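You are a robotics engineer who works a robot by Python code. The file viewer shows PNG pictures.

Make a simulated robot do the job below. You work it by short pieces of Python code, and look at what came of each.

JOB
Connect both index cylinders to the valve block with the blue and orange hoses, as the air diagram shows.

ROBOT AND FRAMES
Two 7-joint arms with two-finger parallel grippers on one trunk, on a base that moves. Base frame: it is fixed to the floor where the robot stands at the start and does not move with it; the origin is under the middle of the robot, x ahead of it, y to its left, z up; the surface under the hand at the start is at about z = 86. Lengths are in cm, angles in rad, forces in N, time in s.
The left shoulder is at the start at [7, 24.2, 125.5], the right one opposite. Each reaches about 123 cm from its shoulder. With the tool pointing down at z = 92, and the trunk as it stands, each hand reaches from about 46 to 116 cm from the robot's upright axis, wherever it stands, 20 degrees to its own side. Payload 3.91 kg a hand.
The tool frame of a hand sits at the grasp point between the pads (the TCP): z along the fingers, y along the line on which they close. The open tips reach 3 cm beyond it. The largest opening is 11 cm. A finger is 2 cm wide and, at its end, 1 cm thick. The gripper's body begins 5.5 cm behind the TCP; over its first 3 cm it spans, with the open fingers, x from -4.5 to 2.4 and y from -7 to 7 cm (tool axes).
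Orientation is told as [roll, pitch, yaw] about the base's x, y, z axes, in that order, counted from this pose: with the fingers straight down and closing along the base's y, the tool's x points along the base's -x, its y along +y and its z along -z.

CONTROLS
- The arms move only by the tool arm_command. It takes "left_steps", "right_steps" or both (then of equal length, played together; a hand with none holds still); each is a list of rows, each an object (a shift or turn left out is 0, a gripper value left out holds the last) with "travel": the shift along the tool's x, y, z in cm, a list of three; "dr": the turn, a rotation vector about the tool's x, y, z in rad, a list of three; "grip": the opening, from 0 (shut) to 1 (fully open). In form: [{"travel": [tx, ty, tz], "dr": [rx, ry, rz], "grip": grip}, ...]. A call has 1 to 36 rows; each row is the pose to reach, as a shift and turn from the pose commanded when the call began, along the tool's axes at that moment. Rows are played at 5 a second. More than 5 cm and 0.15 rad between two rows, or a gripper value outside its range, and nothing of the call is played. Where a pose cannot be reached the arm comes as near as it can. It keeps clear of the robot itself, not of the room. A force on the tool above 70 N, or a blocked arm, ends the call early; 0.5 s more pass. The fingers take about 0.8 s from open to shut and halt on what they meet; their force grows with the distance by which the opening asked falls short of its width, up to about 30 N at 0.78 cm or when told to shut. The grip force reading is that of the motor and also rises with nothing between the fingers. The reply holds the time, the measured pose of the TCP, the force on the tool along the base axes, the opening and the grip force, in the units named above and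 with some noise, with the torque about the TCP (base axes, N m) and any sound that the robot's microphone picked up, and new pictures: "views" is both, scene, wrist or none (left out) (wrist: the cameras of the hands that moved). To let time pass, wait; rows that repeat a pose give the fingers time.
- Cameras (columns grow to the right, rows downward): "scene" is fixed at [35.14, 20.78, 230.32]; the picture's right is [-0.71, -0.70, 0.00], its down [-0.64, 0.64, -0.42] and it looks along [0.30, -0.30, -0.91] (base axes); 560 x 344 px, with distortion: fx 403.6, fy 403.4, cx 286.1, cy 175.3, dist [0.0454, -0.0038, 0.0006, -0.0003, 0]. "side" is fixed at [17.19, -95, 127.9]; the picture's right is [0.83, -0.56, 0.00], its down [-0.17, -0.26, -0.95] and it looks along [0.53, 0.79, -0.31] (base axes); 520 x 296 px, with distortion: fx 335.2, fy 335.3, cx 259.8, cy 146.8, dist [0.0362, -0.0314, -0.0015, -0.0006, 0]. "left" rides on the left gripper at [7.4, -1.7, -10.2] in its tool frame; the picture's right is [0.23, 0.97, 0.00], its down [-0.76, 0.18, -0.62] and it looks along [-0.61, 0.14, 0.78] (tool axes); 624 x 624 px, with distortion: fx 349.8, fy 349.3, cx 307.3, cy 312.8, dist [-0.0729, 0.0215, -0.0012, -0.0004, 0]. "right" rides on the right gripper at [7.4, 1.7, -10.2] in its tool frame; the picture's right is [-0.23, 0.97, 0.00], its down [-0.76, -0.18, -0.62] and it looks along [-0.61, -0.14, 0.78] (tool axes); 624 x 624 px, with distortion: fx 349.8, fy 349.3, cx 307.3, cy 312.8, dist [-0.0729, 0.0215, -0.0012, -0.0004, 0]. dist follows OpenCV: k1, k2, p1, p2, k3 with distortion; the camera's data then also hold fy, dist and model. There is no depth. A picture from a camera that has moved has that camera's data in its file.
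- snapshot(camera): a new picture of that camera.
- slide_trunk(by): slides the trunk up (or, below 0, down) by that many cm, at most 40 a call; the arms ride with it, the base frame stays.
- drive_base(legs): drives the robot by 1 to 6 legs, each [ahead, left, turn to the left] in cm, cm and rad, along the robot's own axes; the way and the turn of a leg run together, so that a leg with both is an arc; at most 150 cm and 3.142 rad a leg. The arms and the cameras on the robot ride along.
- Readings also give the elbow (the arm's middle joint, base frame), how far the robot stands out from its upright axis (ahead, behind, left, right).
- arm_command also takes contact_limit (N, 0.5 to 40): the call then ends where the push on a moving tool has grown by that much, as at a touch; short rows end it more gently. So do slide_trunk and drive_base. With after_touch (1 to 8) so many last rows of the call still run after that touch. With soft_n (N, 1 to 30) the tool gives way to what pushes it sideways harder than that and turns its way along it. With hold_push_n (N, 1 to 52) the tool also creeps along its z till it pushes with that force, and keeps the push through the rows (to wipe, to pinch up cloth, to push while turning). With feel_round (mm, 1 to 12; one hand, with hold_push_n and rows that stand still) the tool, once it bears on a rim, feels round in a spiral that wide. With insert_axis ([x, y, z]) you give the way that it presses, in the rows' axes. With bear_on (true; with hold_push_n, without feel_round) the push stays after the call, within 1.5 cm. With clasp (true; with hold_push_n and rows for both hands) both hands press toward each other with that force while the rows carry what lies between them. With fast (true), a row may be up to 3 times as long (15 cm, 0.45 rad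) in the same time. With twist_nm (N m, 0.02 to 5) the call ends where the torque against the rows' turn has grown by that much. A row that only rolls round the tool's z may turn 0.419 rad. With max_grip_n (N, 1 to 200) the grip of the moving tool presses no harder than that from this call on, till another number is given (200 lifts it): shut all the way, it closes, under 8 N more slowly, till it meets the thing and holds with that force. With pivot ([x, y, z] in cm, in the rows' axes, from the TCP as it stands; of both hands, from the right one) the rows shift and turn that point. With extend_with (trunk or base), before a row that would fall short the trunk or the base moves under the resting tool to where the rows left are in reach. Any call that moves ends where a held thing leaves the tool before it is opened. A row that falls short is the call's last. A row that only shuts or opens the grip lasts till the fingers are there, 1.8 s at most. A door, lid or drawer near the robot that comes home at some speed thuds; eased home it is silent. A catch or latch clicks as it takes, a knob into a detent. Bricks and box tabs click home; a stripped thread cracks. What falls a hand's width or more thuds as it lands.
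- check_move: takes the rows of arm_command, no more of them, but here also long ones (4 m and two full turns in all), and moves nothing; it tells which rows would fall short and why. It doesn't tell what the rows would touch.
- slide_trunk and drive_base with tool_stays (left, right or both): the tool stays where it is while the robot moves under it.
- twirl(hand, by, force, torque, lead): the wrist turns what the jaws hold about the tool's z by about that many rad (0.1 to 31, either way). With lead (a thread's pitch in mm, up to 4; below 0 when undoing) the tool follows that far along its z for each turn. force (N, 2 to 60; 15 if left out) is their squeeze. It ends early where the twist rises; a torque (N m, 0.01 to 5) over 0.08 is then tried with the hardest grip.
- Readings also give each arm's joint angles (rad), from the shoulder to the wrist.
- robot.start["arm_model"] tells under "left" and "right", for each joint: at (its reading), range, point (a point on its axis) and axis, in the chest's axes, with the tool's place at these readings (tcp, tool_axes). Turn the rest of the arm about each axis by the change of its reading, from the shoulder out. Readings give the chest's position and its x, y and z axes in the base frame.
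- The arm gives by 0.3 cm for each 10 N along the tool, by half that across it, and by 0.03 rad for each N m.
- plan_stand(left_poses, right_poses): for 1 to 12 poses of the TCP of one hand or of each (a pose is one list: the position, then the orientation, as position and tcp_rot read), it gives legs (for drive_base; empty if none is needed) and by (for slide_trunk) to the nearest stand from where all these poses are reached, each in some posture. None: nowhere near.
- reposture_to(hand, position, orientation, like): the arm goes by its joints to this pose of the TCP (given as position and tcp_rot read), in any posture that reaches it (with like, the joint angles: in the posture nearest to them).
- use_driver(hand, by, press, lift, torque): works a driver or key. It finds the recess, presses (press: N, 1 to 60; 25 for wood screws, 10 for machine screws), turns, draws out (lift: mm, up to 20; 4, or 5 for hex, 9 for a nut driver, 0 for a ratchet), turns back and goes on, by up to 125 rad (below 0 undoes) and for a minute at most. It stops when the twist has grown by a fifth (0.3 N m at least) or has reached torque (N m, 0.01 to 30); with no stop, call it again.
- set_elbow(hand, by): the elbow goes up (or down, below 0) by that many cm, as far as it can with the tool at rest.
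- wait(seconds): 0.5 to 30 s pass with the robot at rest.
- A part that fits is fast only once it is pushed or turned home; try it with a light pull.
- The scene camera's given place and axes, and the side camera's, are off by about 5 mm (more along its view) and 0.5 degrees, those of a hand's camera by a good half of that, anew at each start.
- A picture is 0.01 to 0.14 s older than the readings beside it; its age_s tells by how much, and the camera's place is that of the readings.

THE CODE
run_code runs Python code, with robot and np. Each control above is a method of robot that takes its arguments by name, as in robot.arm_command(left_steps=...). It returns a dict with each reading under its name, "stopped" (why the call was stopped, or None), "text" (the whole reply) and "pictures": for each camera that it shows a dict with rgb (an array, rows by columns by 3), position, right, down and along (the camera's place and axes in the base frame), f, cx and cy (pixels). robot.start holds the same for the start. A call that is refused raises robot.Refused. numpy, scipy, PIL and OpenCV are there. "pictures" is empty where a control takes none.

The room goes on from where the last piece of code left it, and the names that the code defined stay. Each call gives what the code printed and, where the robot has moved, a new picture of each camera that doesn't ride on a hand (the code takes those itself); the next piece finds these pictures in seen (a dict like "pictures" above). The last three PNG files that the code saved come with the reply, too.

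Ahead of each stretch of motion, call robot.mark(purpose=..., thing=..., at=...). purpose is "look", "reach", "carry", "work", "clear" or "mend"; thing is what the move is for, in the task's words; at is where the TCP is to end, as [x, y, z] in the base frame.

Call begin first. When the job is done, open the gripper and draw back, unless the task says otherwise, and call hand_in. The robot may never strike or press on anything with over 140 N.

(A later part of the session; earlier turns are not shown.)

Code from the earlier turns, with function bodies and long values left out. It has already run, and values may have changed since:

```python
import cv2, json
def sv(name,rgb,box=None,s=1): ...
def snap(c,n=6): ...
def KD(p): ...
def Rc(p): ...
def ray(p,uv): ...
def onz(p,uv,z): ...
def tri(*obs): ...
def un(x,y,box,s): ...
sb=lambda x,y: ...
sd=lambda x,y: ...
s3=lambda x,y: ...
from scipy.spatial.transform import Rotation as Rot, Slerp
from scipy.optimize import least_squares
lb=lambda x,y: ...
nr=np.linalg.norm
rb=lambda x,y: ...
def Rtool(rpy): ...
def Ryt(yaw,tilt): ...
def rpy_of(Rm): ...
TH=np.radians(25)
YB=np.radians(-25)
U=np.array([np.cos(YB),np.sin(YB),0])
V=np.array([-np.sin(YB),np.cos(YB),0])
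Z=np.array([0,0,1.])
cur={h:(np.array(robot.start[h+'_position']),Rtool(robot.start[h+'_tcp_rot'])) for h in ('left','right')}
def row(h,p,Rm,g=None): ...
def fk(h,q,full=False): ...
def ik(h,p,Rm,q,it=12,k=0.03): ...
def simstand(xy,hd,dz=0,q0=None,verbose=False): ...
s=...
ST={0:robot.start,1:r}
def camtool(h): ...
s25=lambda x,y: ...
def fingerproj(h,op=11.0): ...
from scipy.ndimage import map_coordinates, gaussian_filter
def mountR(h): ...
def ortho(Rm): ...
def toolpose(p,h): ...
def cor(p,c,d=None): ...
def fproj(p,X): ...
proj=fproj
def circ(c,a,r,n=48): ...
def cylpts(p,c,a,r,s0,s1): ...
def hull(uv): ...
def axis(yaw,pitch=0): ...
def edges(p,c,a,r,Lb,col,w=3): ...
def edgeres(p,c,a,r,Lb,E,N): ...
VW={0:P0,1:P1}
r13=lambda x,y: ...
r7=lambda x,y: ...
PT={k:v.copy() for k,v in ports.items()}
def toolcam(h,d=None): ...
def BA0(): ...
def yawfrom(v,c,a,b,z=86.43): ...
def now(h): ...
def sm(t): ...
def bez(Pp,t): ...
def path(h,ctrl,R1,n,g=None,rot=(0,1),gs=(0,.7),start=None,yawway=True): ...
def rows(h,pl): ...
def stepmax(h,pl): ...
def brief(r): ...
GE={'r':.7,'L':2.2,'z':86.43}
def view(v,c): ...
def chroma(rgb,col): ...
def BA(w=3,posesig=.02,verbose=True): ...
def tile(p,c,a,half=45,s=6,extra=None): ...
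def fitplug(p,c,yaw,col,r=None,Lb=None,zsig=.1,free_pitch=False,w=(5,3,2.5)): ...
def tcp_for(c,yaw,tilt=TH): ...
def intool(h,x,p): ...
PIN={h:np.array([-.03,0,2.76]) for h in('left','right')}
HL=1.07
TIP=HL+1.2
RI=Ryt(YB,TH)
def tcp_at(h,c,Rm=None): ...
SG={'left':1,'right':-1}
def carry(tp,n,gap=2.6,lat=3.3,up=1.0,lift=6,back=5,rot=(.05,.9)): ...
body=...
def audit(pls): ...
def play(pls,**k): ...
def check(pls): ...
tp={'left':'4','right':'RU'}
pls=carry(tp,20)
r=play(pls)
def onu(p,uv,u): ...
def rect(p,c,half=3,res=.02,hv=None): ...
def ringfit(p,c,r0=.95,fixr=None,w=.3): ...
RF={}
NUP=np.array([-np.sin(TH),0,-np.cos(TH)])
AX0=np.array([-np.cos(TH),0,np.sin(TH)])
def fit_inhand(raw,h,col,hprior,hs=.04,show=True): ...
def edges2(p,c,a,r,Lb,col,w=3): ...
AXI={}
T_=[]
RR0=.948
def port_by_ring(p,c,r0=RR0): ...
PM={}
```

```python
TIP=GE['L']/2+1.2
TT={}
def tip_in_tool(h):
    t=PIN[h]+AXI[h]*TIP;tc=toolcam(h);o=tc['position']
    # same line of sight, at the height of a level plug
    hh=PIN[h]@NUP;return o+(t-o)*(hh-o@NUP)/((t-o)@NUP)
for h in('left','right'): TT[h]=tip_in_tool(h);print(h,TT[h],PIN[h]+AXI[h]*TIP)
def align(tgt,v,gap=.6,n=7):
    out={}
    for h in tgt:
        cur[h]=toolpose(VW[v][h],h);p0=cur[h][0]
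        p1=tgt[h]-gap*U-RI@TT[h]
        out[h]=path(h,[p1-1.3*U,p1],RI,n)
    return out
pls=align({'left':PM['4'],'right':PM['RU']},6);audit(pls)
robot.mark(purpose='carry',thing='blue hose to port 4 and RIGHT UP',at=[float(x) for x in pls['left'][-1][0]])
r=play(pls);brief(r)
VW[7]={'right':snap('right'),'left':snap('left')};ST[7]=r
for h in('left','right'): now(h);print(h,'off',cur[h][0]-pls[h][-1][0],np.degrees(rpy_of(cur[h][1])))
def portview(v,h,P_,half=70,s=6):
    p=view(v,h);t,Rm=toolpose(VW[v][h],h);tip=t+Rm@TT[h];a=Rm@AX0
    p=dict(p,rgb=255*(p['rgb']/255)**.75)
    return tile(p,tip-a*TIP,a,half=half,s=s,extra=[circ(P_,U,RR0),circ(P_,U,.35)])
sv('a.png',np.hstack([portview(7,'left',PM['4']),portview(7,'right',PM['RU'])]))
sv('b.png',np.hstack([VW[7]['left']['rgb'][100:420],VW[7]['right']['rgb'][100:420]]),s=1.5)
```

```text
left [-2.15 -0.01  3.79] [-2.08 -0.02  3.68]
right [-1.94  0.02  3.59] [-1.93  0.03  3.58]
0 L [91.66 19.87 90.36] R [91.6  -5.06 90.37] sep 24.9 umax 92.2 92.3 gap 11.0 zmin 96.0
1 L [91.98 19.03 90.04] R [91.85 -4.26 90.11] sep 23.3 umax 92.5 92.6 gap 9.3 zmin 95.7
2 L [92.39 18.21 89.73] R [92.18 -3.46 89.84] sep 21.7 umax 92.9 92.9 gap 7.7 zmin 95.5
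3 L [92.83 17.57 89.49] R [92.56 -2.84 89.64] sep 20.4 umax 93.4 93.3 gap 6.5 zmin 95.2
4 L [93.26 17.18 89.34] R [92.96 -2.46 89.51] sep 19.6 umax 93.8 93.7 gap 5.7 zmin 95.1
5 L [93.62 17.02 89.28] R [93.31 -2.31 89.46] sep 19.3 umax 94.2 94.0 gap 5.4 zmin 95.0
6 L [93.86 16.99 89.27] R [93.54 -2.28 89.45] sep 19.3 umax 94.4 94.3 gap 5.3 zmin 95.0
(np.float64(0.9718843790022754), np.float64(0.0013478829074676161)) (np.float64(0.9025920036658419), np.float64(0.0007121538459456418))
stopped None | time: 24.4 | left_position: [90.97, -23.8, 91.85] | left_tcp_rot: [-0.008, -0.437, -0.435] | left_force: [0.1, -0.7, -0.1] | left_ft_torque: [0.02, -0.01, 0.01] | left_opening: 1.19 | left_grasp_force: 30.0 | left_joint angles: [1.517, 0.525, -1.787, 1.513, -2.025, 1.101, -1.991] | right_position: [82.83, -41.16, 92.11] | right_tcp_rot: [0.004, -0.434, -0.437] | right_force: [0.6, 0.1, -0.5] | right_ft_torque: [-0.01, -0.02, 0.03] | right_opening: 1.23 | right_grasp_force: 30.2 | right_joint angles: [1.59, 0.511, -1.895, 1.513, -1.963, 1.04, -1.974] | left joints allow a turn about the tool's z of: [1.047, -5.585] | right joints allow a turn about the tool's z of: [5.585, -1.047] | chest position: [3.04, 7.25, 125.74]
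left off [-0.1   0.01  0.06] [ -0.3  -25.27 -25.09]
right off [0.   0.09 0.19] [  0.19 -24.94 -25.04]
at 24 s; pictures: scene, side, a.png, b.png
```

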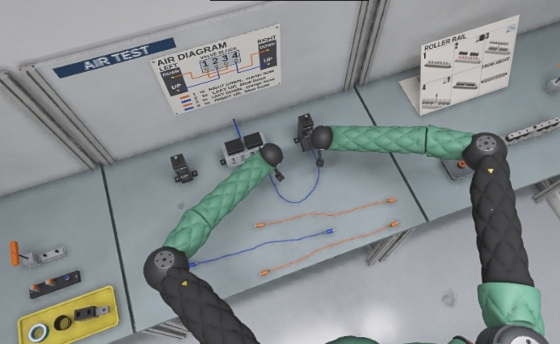

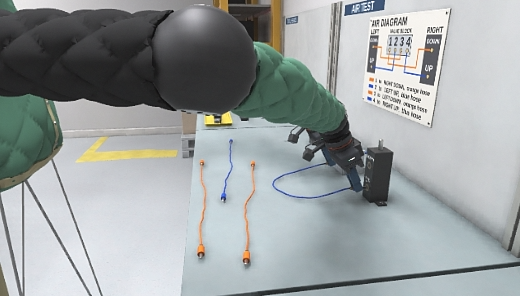

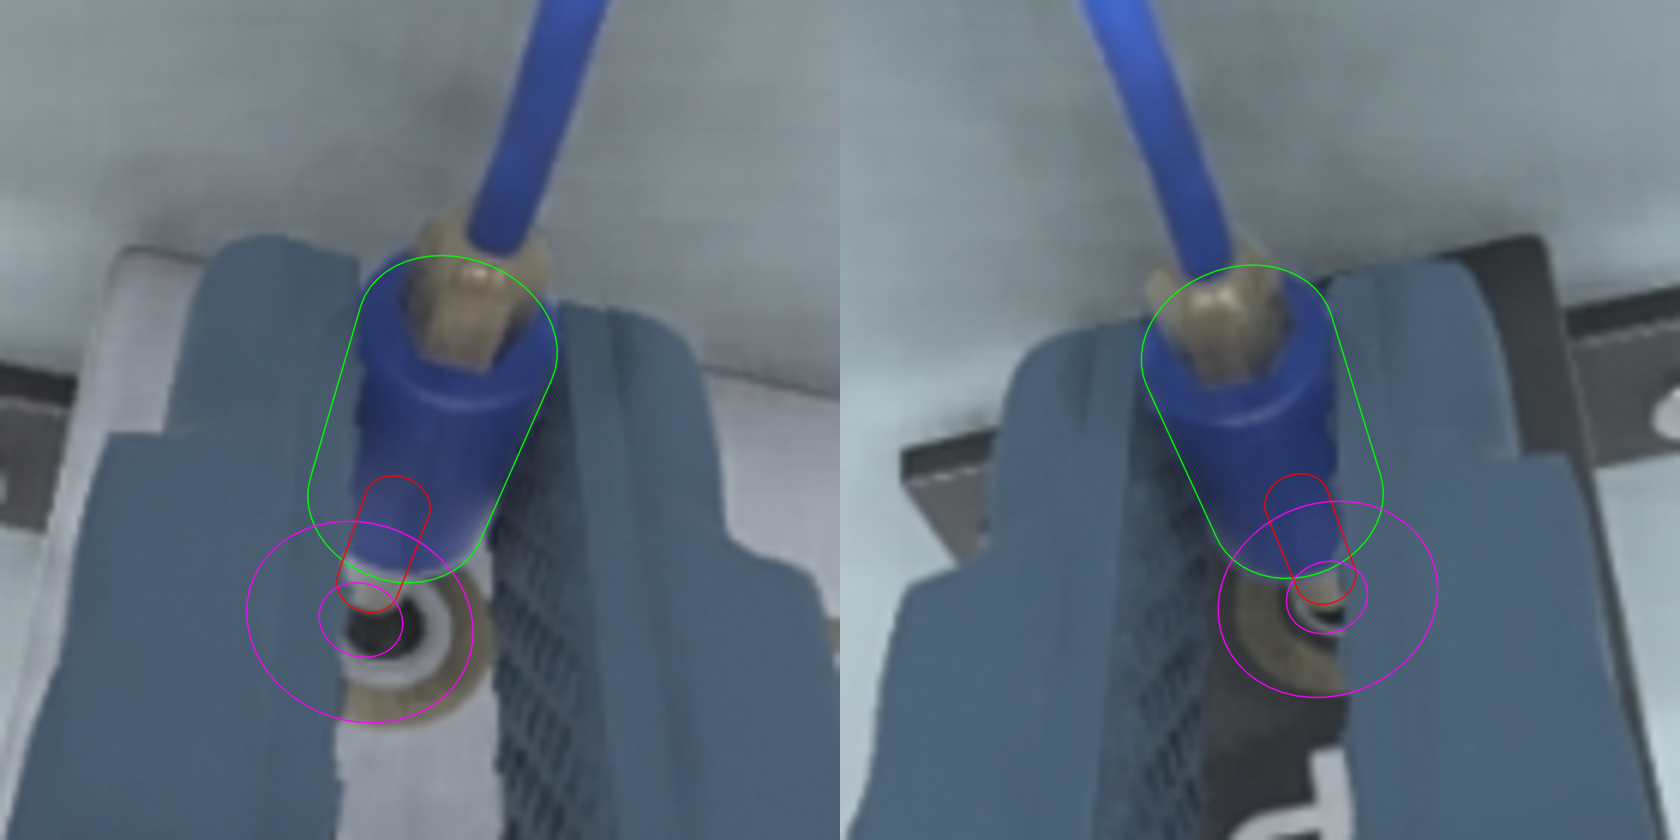

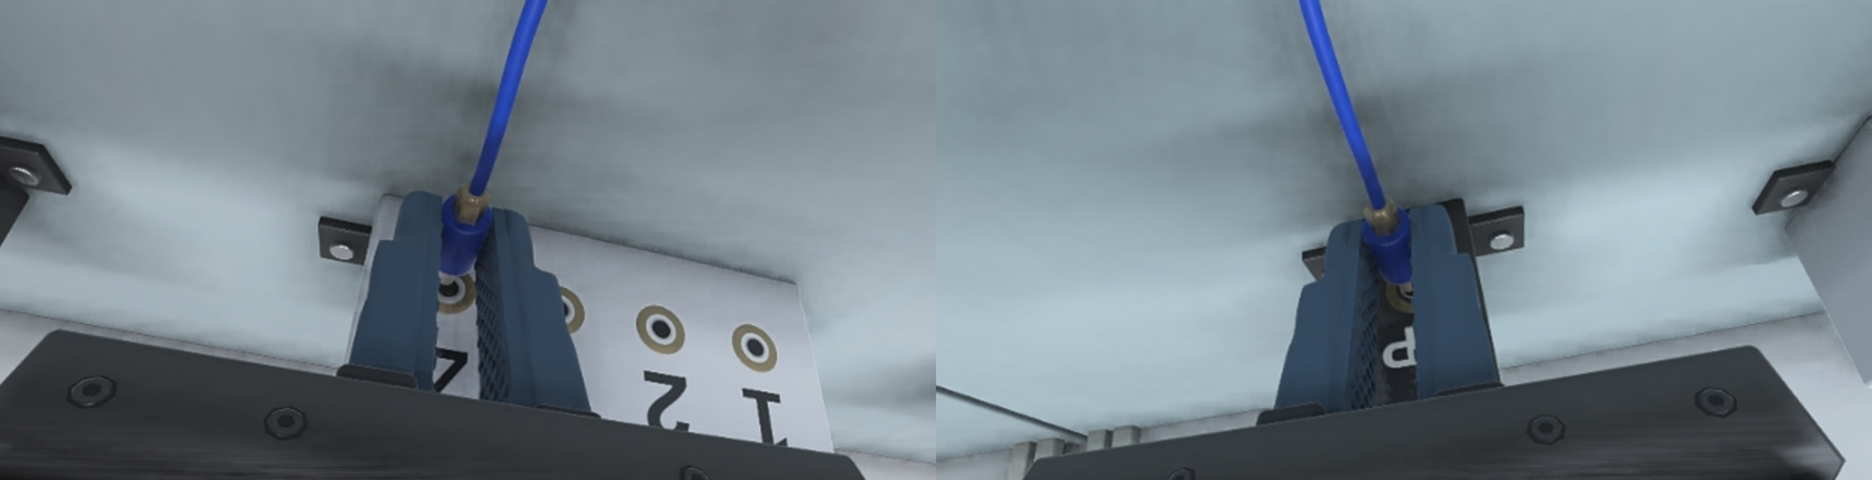

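```python
def blob(p,uv,rad=9):
    g=np.asarray(p['rgb'],float).mean(2);x0,y0=int(round(uv[0])),int(round(uv[1]))
    w=cv2.resize(g[y0-rad:y0+rad+1,x0-rad:x0+rad+1],None,fx=5,fy=5,interpolation=cv2.INTER_CUBIC)
    c=w.shape[0]//2;th=(np.percentile(w,15)+w[c-5:c+5,c-5:c+5].mean())/2
    nl,lab=cv2.connectedComponents((w>th).astype(np.uint8));m=lab==lab[c,c];yy,xx=np.nonzero(m)
    return np.array([x0-rad+(xx.mean()+.5)/5-.5,y0-rad+(yy.mean()+.5)/5-.5]),m.sum()/25
p6,p7=view(6,'right'),view(7,'right')
a6=[blob(p6,s25(1065,641),11),blob(p6,s25(1511,573),11)];a7=[blob(p7,(566/1.5,241/1.5+100),11),blob(p7,(858/1.5,197/1.5+100),12)]
print(a6,a7)
XS=[onz(p6,a[0],86.13+.55) for a in a6]
f7=ringfit(p7,PM['RU']+.1*V,r0=RR0,fixr=RR0,w=.2);print('ring',f7,f7[0]@V)
uvr=proj(p7,f7[0])[0]
s=least_squares(lambda d:np.r_[(proj(p7,np.array(XS)+d)-np.array([a[0] for a in a7])).ravel(),(proj(p7,PM['RU']+d)[0]-uvr)],np.zeros(3));print(s.x@U,s.x@V,s.x[2],s.fun)
PN={'right':PM['RU']+s.x}
p7=view(7,'left')
pit=(PM['1']-PM['4'])/3
obs=[]
for i,n in((3,'1'),(2,'2'),(0,'4')):
    f=ringfit(p7,PM['4']+i*pit+.15*V,r0=RR0,fixr=RR0 if n=='4' else None,w=.2);print(n,f[0]@V,f[0][2],f[1:]);obs.append((PM['4']+i*pit,proj(p7,f[0])[0]))
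s=least_squares(lambda d:np.concatenate([proj(p7,X+d)[0]-uv for X,uv in obs]),np.zeros(3));print(s.x@U,s.x@V,s.x[2],s.fun)
PN['left']=PM['4']+s.x
for h in PN:
    t,Rm=toolpose(VW[7][h],h);d=PN[h]-(t+Rm@TT[h]);print(h,'port - tip: u %.2f v %.2f z %.2f'%(d@U,d@V,d[2]))
sv('a.png',np.hstack([portview(7,'left',PN['left'],40,10),portview(7,'right',PN['right'],40,10)]))
```

```text
[(array([426.28, 256.11]), np.float64(101.92)), (array([603.87, 229.23]), np.float64(106.0))] [(array([377.02, 260.88]), np.float64(119.0)), (array([571.16, 232.03]), np.float64(126.28))]
Traceback (most recent call last):
  File "code23", line 12, in <module>
    f7=ringfit(p7,PM['RU']+.1*V,r0=RR0,fixr=RR0,w=.2);print('ring',f7,f7[0]@V)
                                                                      ~~^^^
TypeError: 'NoneType' object is not subscriptable
at 24 s; pictures: none, as the robot has not moved
```

```python
def ringfit(p,c,r0=.95,fixr=None,w=.3,minc=9):
    rgb=np.asarray(p['rgb'],float);ch=rgb[...,0]-rgb[...,2]
    x=np.array([0,0,r0]);
    for ww in (w,.15,.12):
        E=[];t=np.arange(-ww,ww,.005)
        for a in np.linspace(0,2*np.pi,72,endpoint=False):
            d=np.array([np.cos(a),np.sin(a)]);q=x[:2]+np.outer(x[2]+t,d)
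            uv=proj(p,c+np.outer(q[:,0],V)+np.outer(q[:,1],Z))
            v=map_coordinates(ch,[uv[:,1],uv[:,0]],order=1)
            i0=np.argmax(v[:len(t)*2//3]);hi=v[i0];lo=v[-1]
            if hi<3 or hi-lo<minc or lo<-19 or lo>10: continue
            k=i0+np.argmax(v[i0:]<(hi+lo)/2);E.append(q[k])
        E=np.array(E)
        if len(E)<6: return None
        s=least_squares(lambda x:np.r_[(nr(E-x[:2],axis=1)-x[2])/.01,0 if fixr is None else (x[2]-fixr)/.001],x,loss='soft_l1');x=s.x
    return c+x[0]*V+x[1]*Z,x[2],len(E),np.std(s.fun[:-1])*.01
p7=view(7,'right')
f7=ringfit(p7,PM['RU']+.1*V,r0=RR0,fixr=RR0,w=.2);print('ring',f7,f7[0]@V)
uvr=proj(p7,f7[0])[0]
s=least_squares(lambda d:np.r_[(proj(p7,np.array(XS)+d)-np.array([a[0] for a in a7])).ravel(),(proj(p7,PM['RU']+d)[0]-uvr)],np.zeros(3));print(s.x@U,s.x@V,s.x[2],s.fun)
PN={'right':PM['RU']+s.x}
p7=view(7,'left')
pit=(PM['1']-PM['4'])/3
obs=[]
for i,n in((3,'1'),(2,'2'),(0,'4')):
    f=ringfit(p7,PM['4']+i*pit+.15*V,r0=RR0,fixr=RR0 if n=='4' else None,w=.2);print(n,f[0]@V,f[0][2],f[1:]);obs.append((PM['4']+i*pit,proj(p7,f[0])[0]))
s=least_squares(lambda d:np.concatenate([proj(p7,X+d)[0]-uv for X,uv in obs]),np.zeros(3));print(s.x@U,s.x@V,s.x[2],s.fun)
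PN['left']=PM['4']+s.x
for h in PN:
    t,Rm=toolpose(VW[7][h],h);d=PN[h]-(t+Rm@TT[h]);print(h,'port - tip: u %.2f v %.2f z %.2f'%(d@U,d@V,d[2]))
sv('a.png',np.hstack([portview(7,'left',PN['left'],40,10),portview(7,'right',PN['right'],40,10)]))
```

```text
ring (array([ 86.44, -42.67,  89.44]), np.float64(0.9480945724709472), 20, np.float64(0.007366850041846628)) -2.1411154956343434
0.030098823112710726 0.1370387458162677 -0.005491379449163518 [ 0.02 -0.01 -0.1  -0.4   0.07  0.35]
1 28.766205865390823 89.30622773161768 (np.float64(0.948558406778205), 72, np.float64(0.0030055187542579447))
2 24.898936761848077 89.2991252160607 (np.float64(0.9462323579232241), 72, np.float64(0.0034867810441729257))
4 17.186505870900376 89.29385256534849 (np.float64(0.9480107252676977), 30, np.float64(0.003377187094270046))
-0.016347023953909863 0.17822560754744343 0.031898439498123474 [-0.06 -0.02  0.08  0.05 -0.02 -0.03]
right port - tip: u 0.67 v 0.05 z -0.19
left port - tip: u 0.66 v 0.24 z -0.04
at 24 s; pictures: a.png
```

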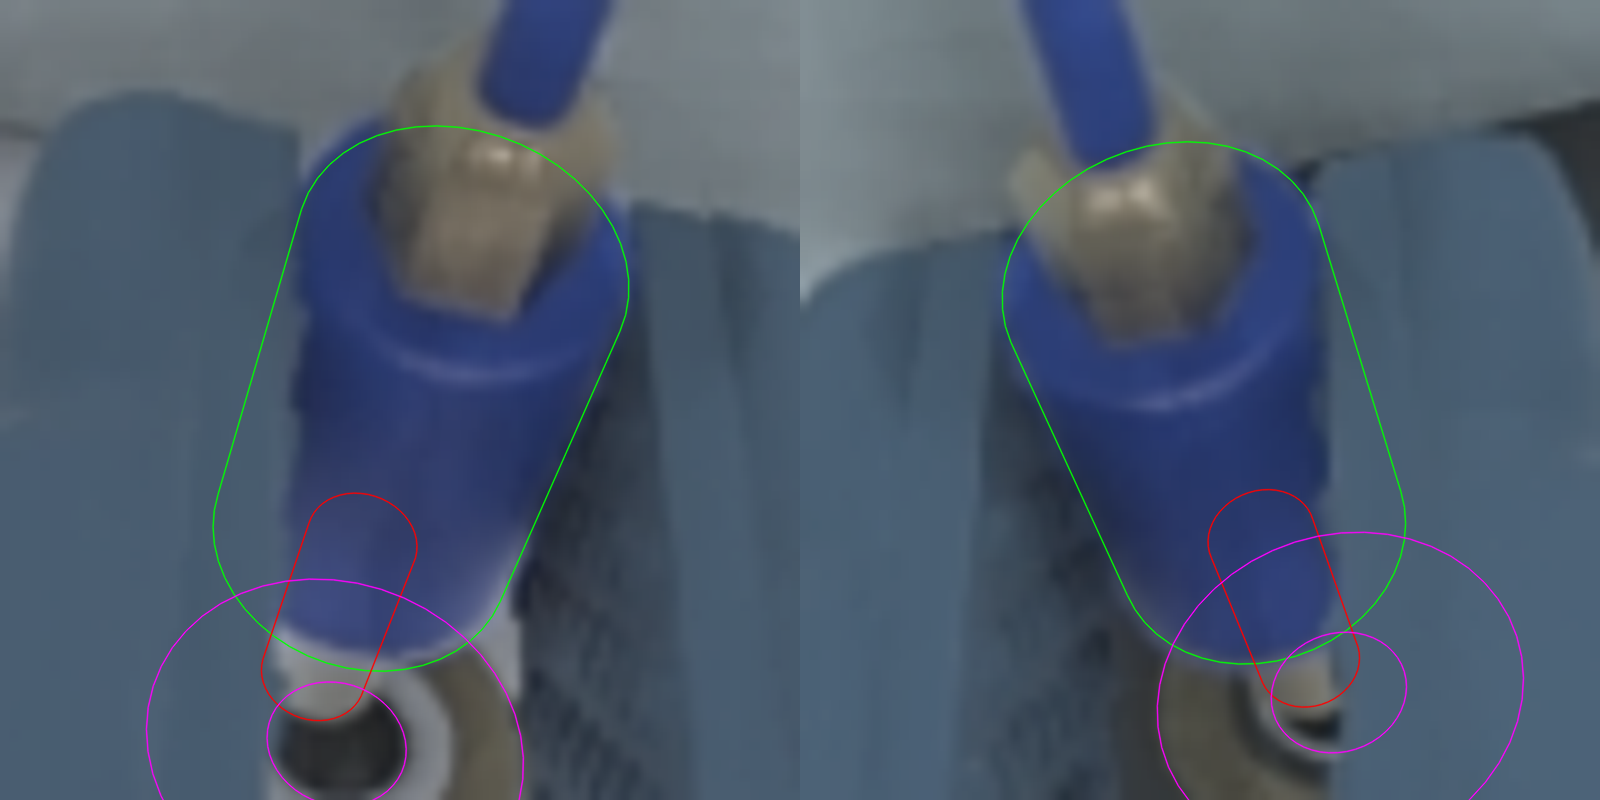

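```python
TIP=2.35
for h in TT: TT[h]=PIN[h]+AX0*TIP
TT['left'][1]+=.03
def insert_rows(D,depth,step=.15):
    """D: port minus tip for each hand; lateral part is corrected over the first rows"""
    n=int(np.ceil(max(D[h]@U+depth for h in D)/step));out={}
    for h in D:
        p0,Rm=cur[h];lat=D[h]-(D[h]@U)*U;tot=D[h]@U+depth
        out[h]=[(p0+lat*min(1,i/2)+U*tot*i/n,Rm,None) for i in range(1,n+1)]
    return out
D={}
for h in PN:
    cur[h]=toolpose(VW[7][h],h);t,Rm=cur[h];D[h]=PN[h]-(t+Rm@TT[h]);print(h,'port - tip: u %.2f v %.2f z %.2f'%(D[h]@U,D[h]@V,D[h][2]))
pls=insert_rows(D,1.1);start7=dict(cur)
robot.mark(purpose='work',thing='blue hose plugs into port 4 and RIGHT UP',at=[float(x) for x in pls['left'][-1][0]])
r=play(pls,contact_limit=6);brief(r)
VW[8]={'right':snap('right'),'left':snap('left')};ST[8]=r
def uvz(d): d=np.array(d);return np.array([d@U,d@V,d[2]])
for h in('left','right'): now(h);print(h,'moved',uvz(cur[h][0]-start7[h][0]),'force',uvz(r[h+'_force']))
sv('a.png',np.hstack([portview(8,'left',PN['left'],60,7),portview(8,'right',PN['right'],60,7)]))
```

```text
right port - tip: u 0.56 v 0.05 z -0.19
left port - tip: u 0.66 v 0.22 z -0.04
stopped stopped in row 5 (left hand): the force on the tool changed by as much as was asked; the commanded pose now lies on the row's line, as far along as the tool got | time: 25.9 | left_position: [91.29, -23.68, 91.7] | left_tcp_rot: [0.0, -0.431, -0.441] | left_force: [-1.8, 0.9, -0.3] | left_ft_torque: [0.01, 0.05, 0.0] | left_opening: 1.19 | left_grasp_force: 30.0 | left_joint angles: [1.515, 0.522, -1.787, 1.501, -2.016, 1.105, -2.005] | right_position: [83.24, -41.25, 91.67] | right_tcp_rot: [0.004, -0.434, -0.437] | right_force: [0.2, -0.1, -0.5] | right_ft_torque: [0.0, -0.02, 0.02] | right_opening: 1.23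 | right_grasp_force: 29.3 | right_joint angles: [1.587, 0.506, -1.894, 1.501, -1.962, 1.037, -1.979] | left joints allow a turn about the tool's z of: [1.047, -5.585] | right joints allow a turn about the tool's z of: [5.585, -1.047] | chest position: [3.03, 7.26, 125.74] | stopped in row 5 (left hand): the force on the tool changed by as much as was asked; the commanded pose now lies on the row's line, as far along as the tool got
left moved [ 0.27  0.2  -0.1 ] force [-2.01  0.05 -0.3 ]
right moved [ 0.32 -0.06 -0.25] force [ 0.22 -0.01 -0.5 ]
at 26 s; pictures: scene, side, a.png
```

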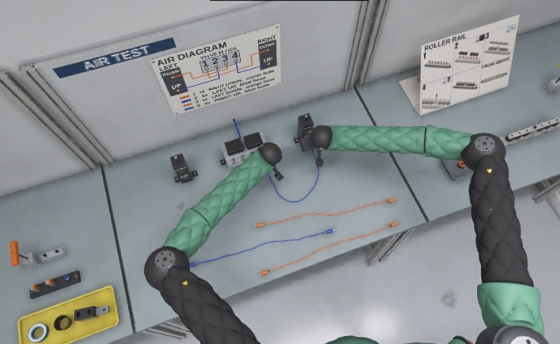

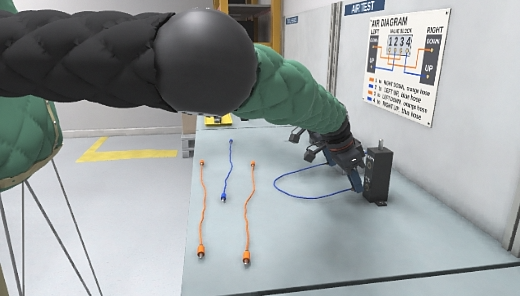

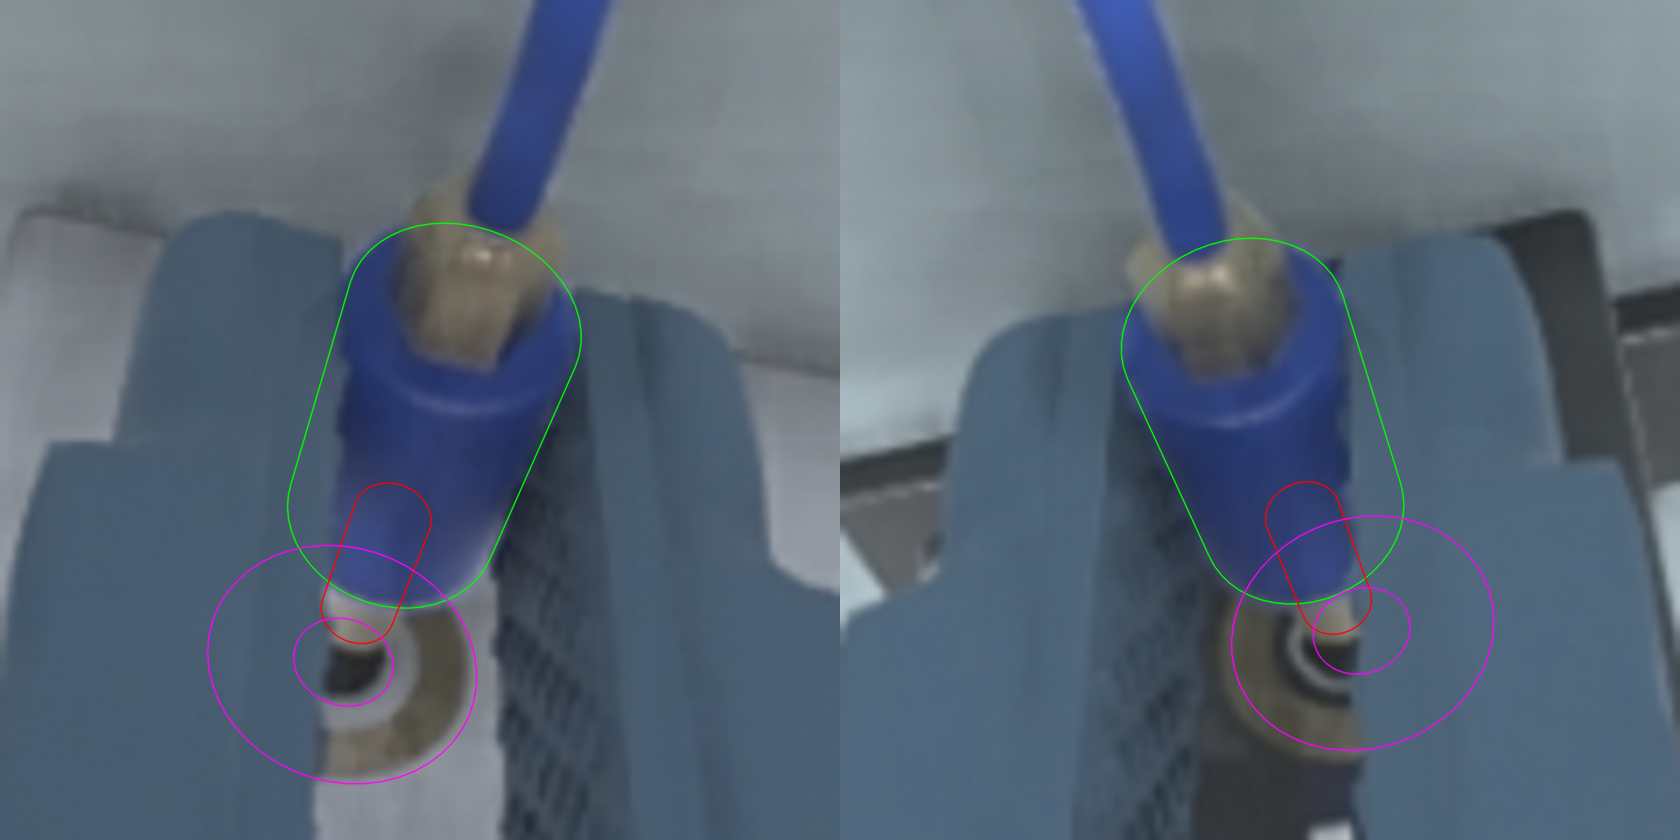

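```python
for h in('left','right'):
    p=view(8,h);f=ringfit(p,PN[h],r0=RR0,fixr=RR0,w=.2);t,Rm=toolpose(VW[8][h],h);tip=t+Rm@TT[h]
    print(h,f[1:],'port-tip',uvz(f[0]-tip),'if touching',uvz(onu(p,proj(p,f[0])[0],tip@U)-tip))
# scale check from the fixed camera
S=view(0,'scene')
sv('a.png',np.vstack([rect(S,np.r_[(96.3*U+22.7*V)[:2],90],6,.02,12),rect(view(0,'right'),np.r_[(96.3*U+22.7*V)[:2],90],6,.02,12)]))
def recz(p,c,hu,hv,res=.02):
    a=np.arange(-hv,hv,res);b=np.arange(-hu,hu,res);A,B=np.meshgrid(a,b)
    X=c-A.reshape(-1,1)*V-B.reshape(-1,1)*U
    uv=proj(p,X).astype(np.float32)
    return np.clip(cv2.remap(np.asarray(p['rgb'],np.float32),uv[:,0].reshape(A.shape),uv[:,1].reshape(A.shape),cv2.INTER_CUBIC),0,255)
c=np.r_[(98.5*U+16*V)[:2],86.5]
sv('b.png',np.vstack([recz(q,c,4,24,.03) for q in (S,view(0,'right'),view(6,'left'),view(7,'left'),view(7,'right'))]))
```

```text
left (np.float64(0.9480582237442057), 24, np.float64(0.004213827172537576)) port-tip [ 0.42 -0.05  0.06] if touching [-0.   -0.1   0.31]
right (np.float64(0.9482007241644144), 23, np.float64(0.014233064545098)) port-tip [ 0.24 -0.04  0.08] if touching [-0.   -0.01  0.22]
at 26 s; pictures: a.png, b.png
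```

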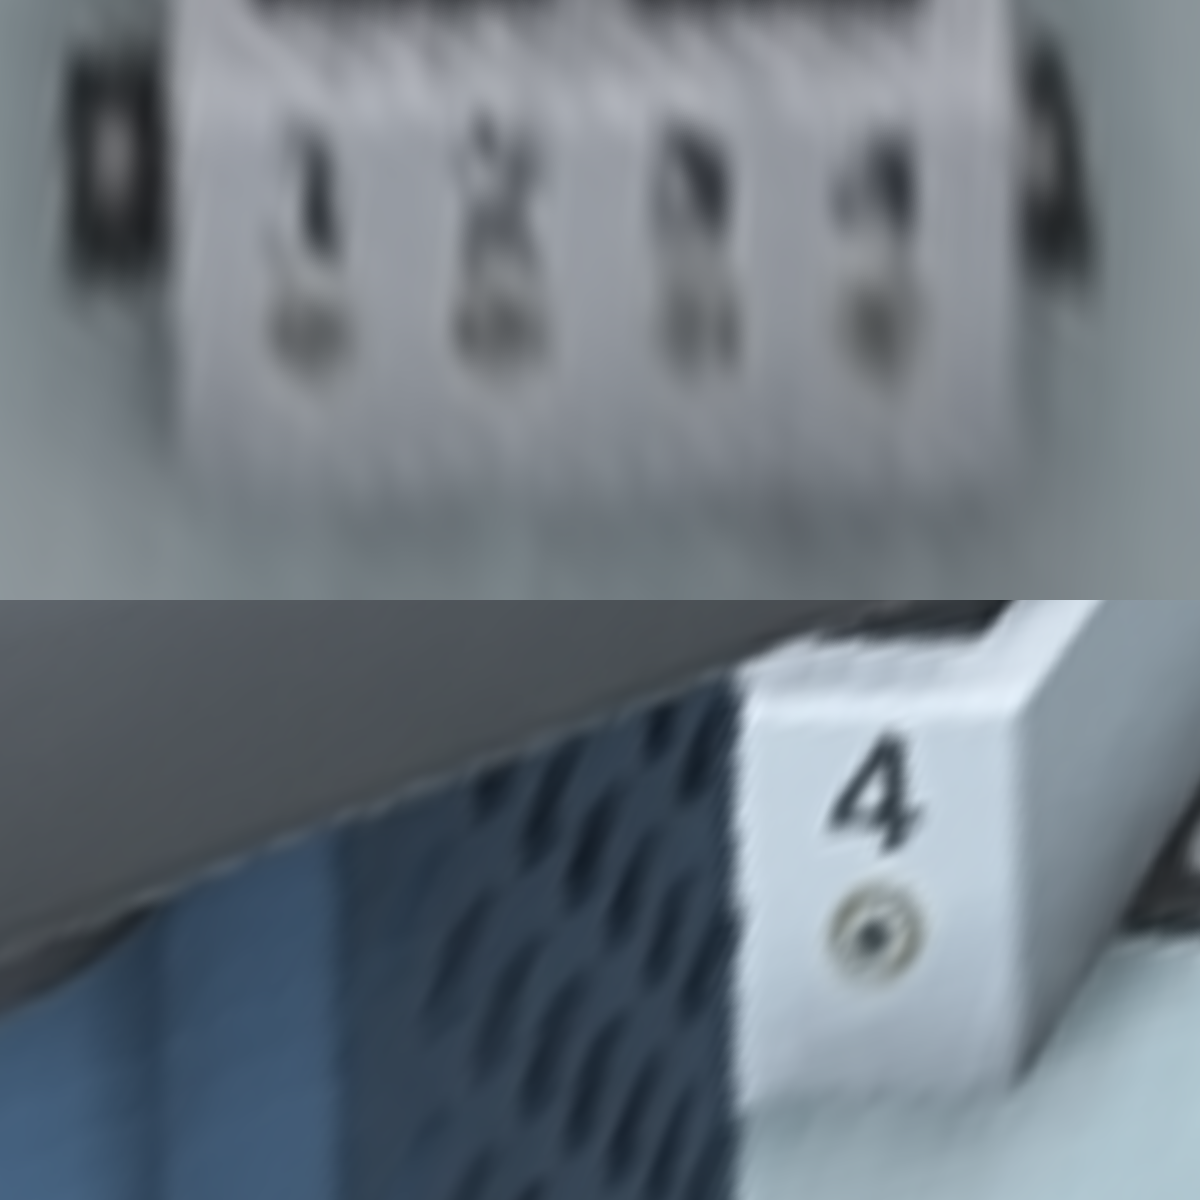

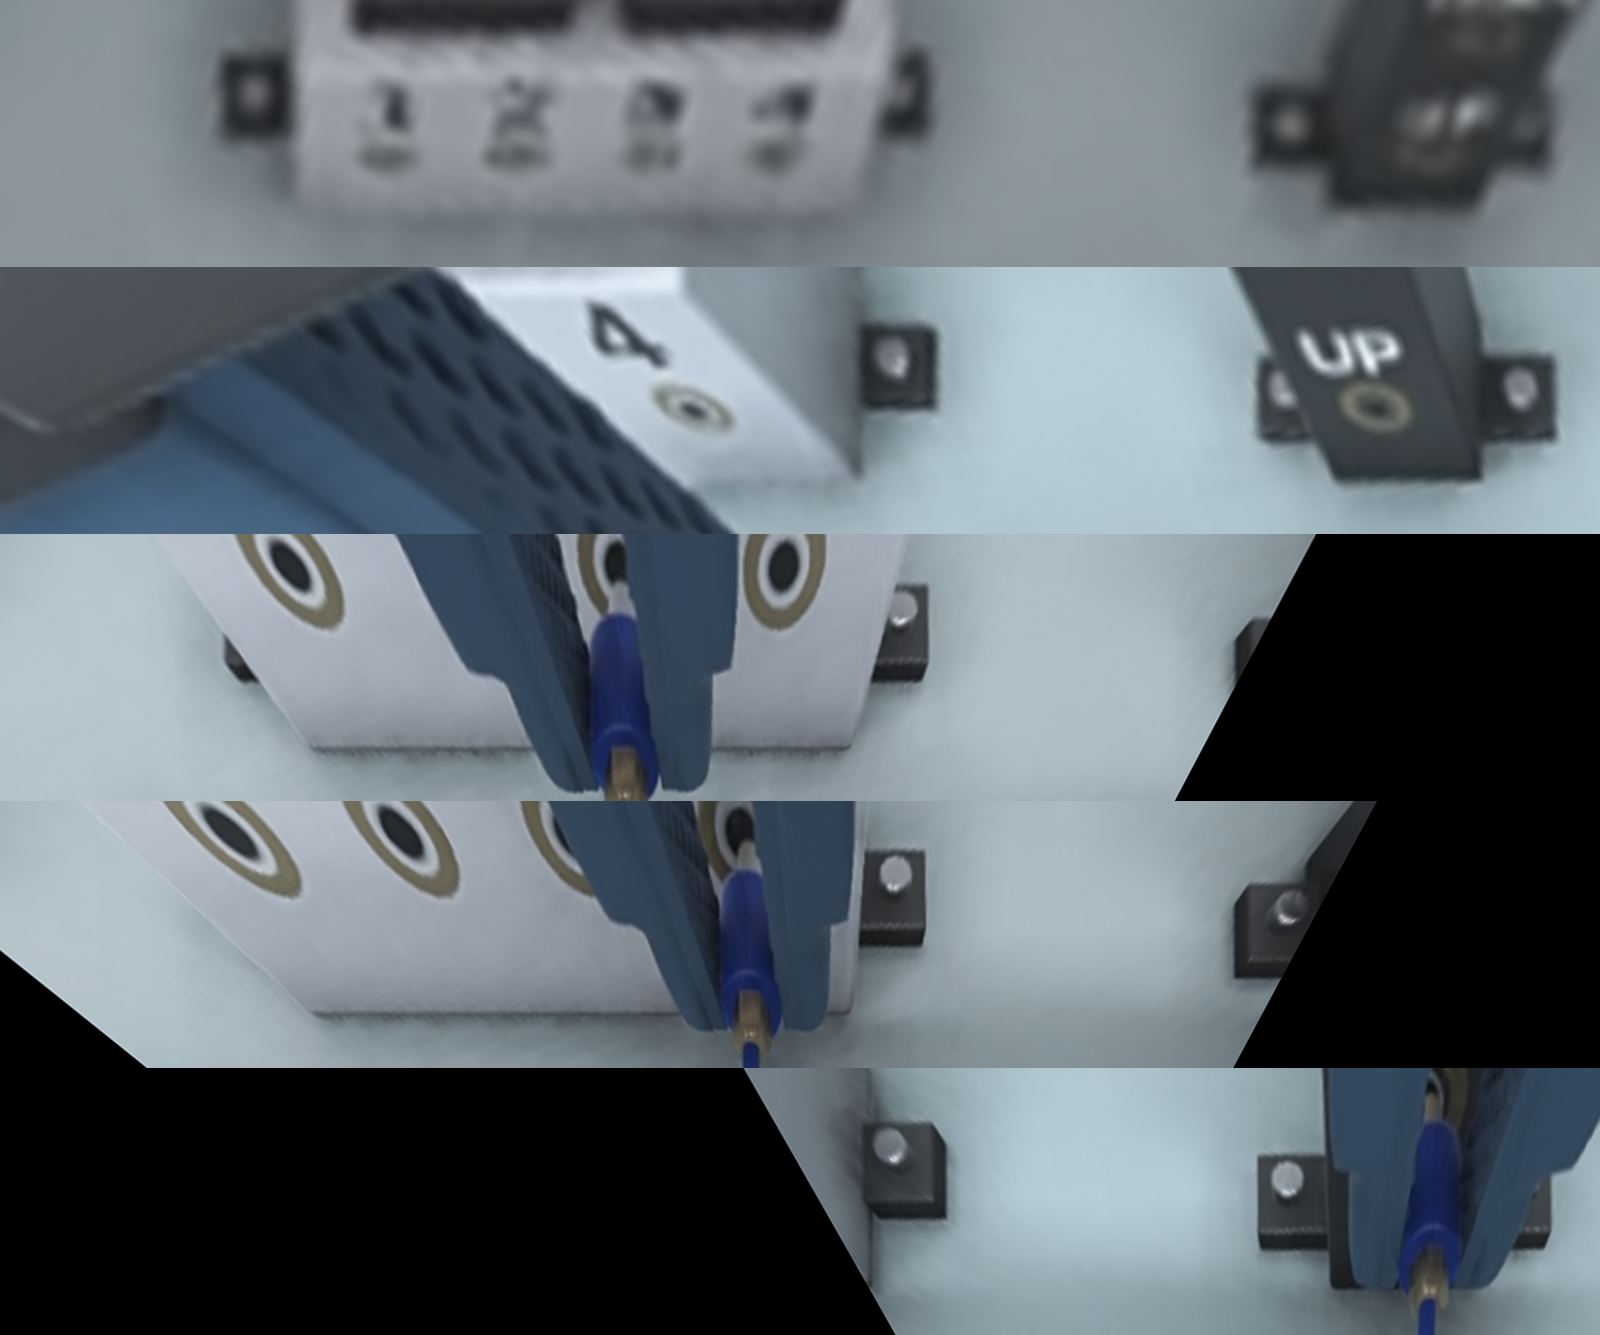

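```python
RR0=.928
D={'left':.03*U-.09*V+.29*Z,'right':.16*U-.03*V+.12*Z}
pls={}
for h in D:
    cur[h]=toolpose(VW[8][h],h);p0,Rm=cur[h];lat=D[h]-(D[h]@U)*U;g=D[h]@U
    b=-.08 if h=='left' else 0
    pls[h]=[(p0+lat*.6+b*U,Rm,None),(p0+lat+b*U,Rm,None)]+[(p0+lat+U*(b+(g+1.1-b)*i/9),Rm,None) for i in range(1,10)]
start8=dict(cur)
robot.mark(purpose='work',thing='blue hose plugs into port 4 and RIGHT UP',at=[float(x) for x in pls['left'][-1][0]])
r=play(pls,contact_limit=6);brief(r)
VW[9]={'right':snap('right'),'left':snap('left')};ST[9]=r
for h in('left','right'): now(h);print(h,'moved',uvz(cur[h][0]-start8[h][0]),'force',uvz(r[h+'_force']))
PN={'left':96.43*U+17.1*V+89.5*Z,'right':96.3*U-2.2*V+89.5*Z}
sv('a.png',np.hstack([portview(9,'left',PN['left'],60,7),portview(9,'right',PN['right'],60,7)]))
```

```text
stopped stopped in row 10 (right hand): the force on the tool changed by as much as was asked; the commanded pose now lies on the row's line, as far along as the tool got | time: 28.4 | left_position: [92.02, -24.03, 92.08] | left_tcp_rot: [-0.002, -0.426, -0.438] | left_force: [0.1, -0.2, -0.5] | left_ft_torque: [-0.03, 0.04, -0.02] | left_opening: 1.19 | left_grasp_force: 30.1 | left_joint angles: [1.517, 0.513, -1.782, 1.478, -2.0, 1.107, -2.025] | right_position: [83.86, -41.6, 91.99] | right_tcp_rot: [0.004, -0.434, -0.437] | right_force: [-2.5, 0.3, 1.7] | right_ft_torque: [0.01, -0.02, 0.03] | right_opening: 1.23 | right_grasp_force: 30.3 | right_joint angles: [1.585, 0.497, -1.89, 1.478, -1.953, 1.035, -1.997] | left joints allow a turn about the tool's z of: [1.047, -5.585] | right joints allow a turn about the tool's z of: [5.585, -1.047] | chest position: [2.98, 7.27, 125.74] | stopped in row 10 (right hand): the force on the tool changed by as much as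 was asked; the commanded pose now lies on the row's line, as far along as the tool got
left moved [ 0.82 -0.05  0.32] force [ 0.18 -0.14 -0.5 ]
right moved [0.8  0.13 0.05] force [-2.39 -0.78  1.7 ]
at 28 s; pictures: scene, side, a.png
```

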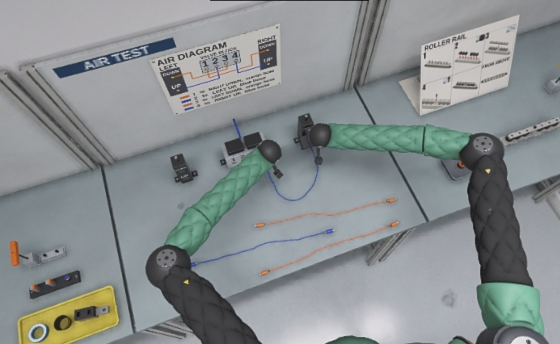

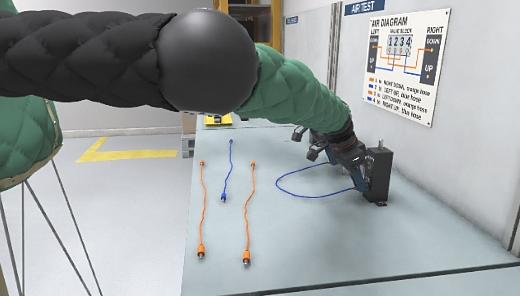

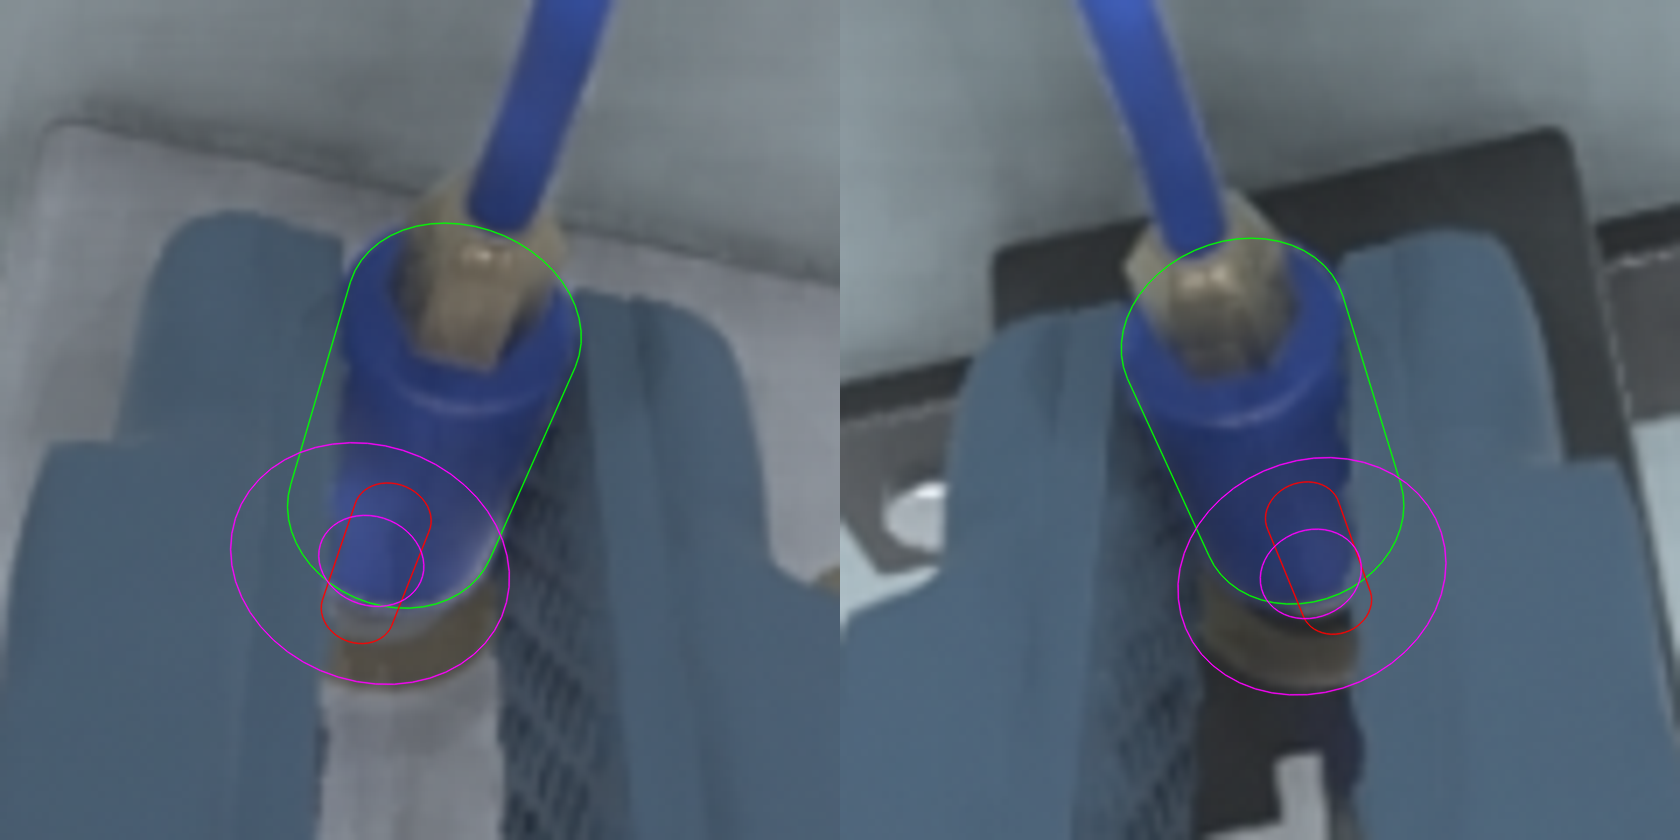

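```python
pls={}
for h in('left','right'):
    cur[h]=toolpose(VW[9][h],h);p0,Rm=cur[h];lat=(.04*Z if h=='right' else 0*Z)
    pls[h]=[(p0+lat+U*.9*i/8,Rm,None) for i in range(1,9)]
start9=dict(cur)
robot.mark(purpose='work',thing='blue hose plugs into port 4 and RIGHT UP',at=[float(x) for x in pls['left'][-1][0]])
r=play(pls,contact_limit=22);brief(r)
VW[10]={'right':snap('right'),'left':snap('left')};ST[10]=r
for h in('left','right'): now(h);print(h,'moved',uvz(cur[h][0]-start9[h][0]),'force',uvz(r[h+'_force']))
sv('a.png',np.hstack([portview(10,'left',PN['left'],60,7),portview(10,'right',PN['right'],60,7)]))
```

```text
stopped None | time: 30.4 | left_position: [92.59, -24.2, 92.11] | left_tcp_rot: [-0.005, -0.423, -0.438] | left_force: [-8.8, 2.7, 1.2] | left_ft_torque: [0.08, 0.16, -0.03] | left_opening: 1.19 | left_grasp_force: 29.6 | left_joint angles: [1.513, 0.504, -1.78, 1.454, -1.991, 1.1, -2.042] | right_position: [84.41, -41.85, 92.06] | right_tcp_rot: [0.003, -0.428, -0.438] | right_force: [-9.3, 3.7, 0.6] | right_ft_torque: [0.09, 0.19, 0.0] | right_opening: 1.23 | right_grasp_force: 29.5 | right_joint angles: [1.58, 0.487, -1.887, 1.449, -1.934, 1.033, -2.023] | left joints allow a turn about the tool's z of: [1.047, -5.585] | right joints allow a turn about the tool's z of: [5.585, -1.047] | chest position: [2.84, 7.32, 125.79] | heard: snap, snap
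left moved [ 0.62 -0.08 -0.1 ] force [-9.12 -1.27  1.2 ]
right moved [0.67 0.08 0.08] force [-9.99 -0.58  0.6 ]
at 30 s; pictures: scene, side, a.png
```

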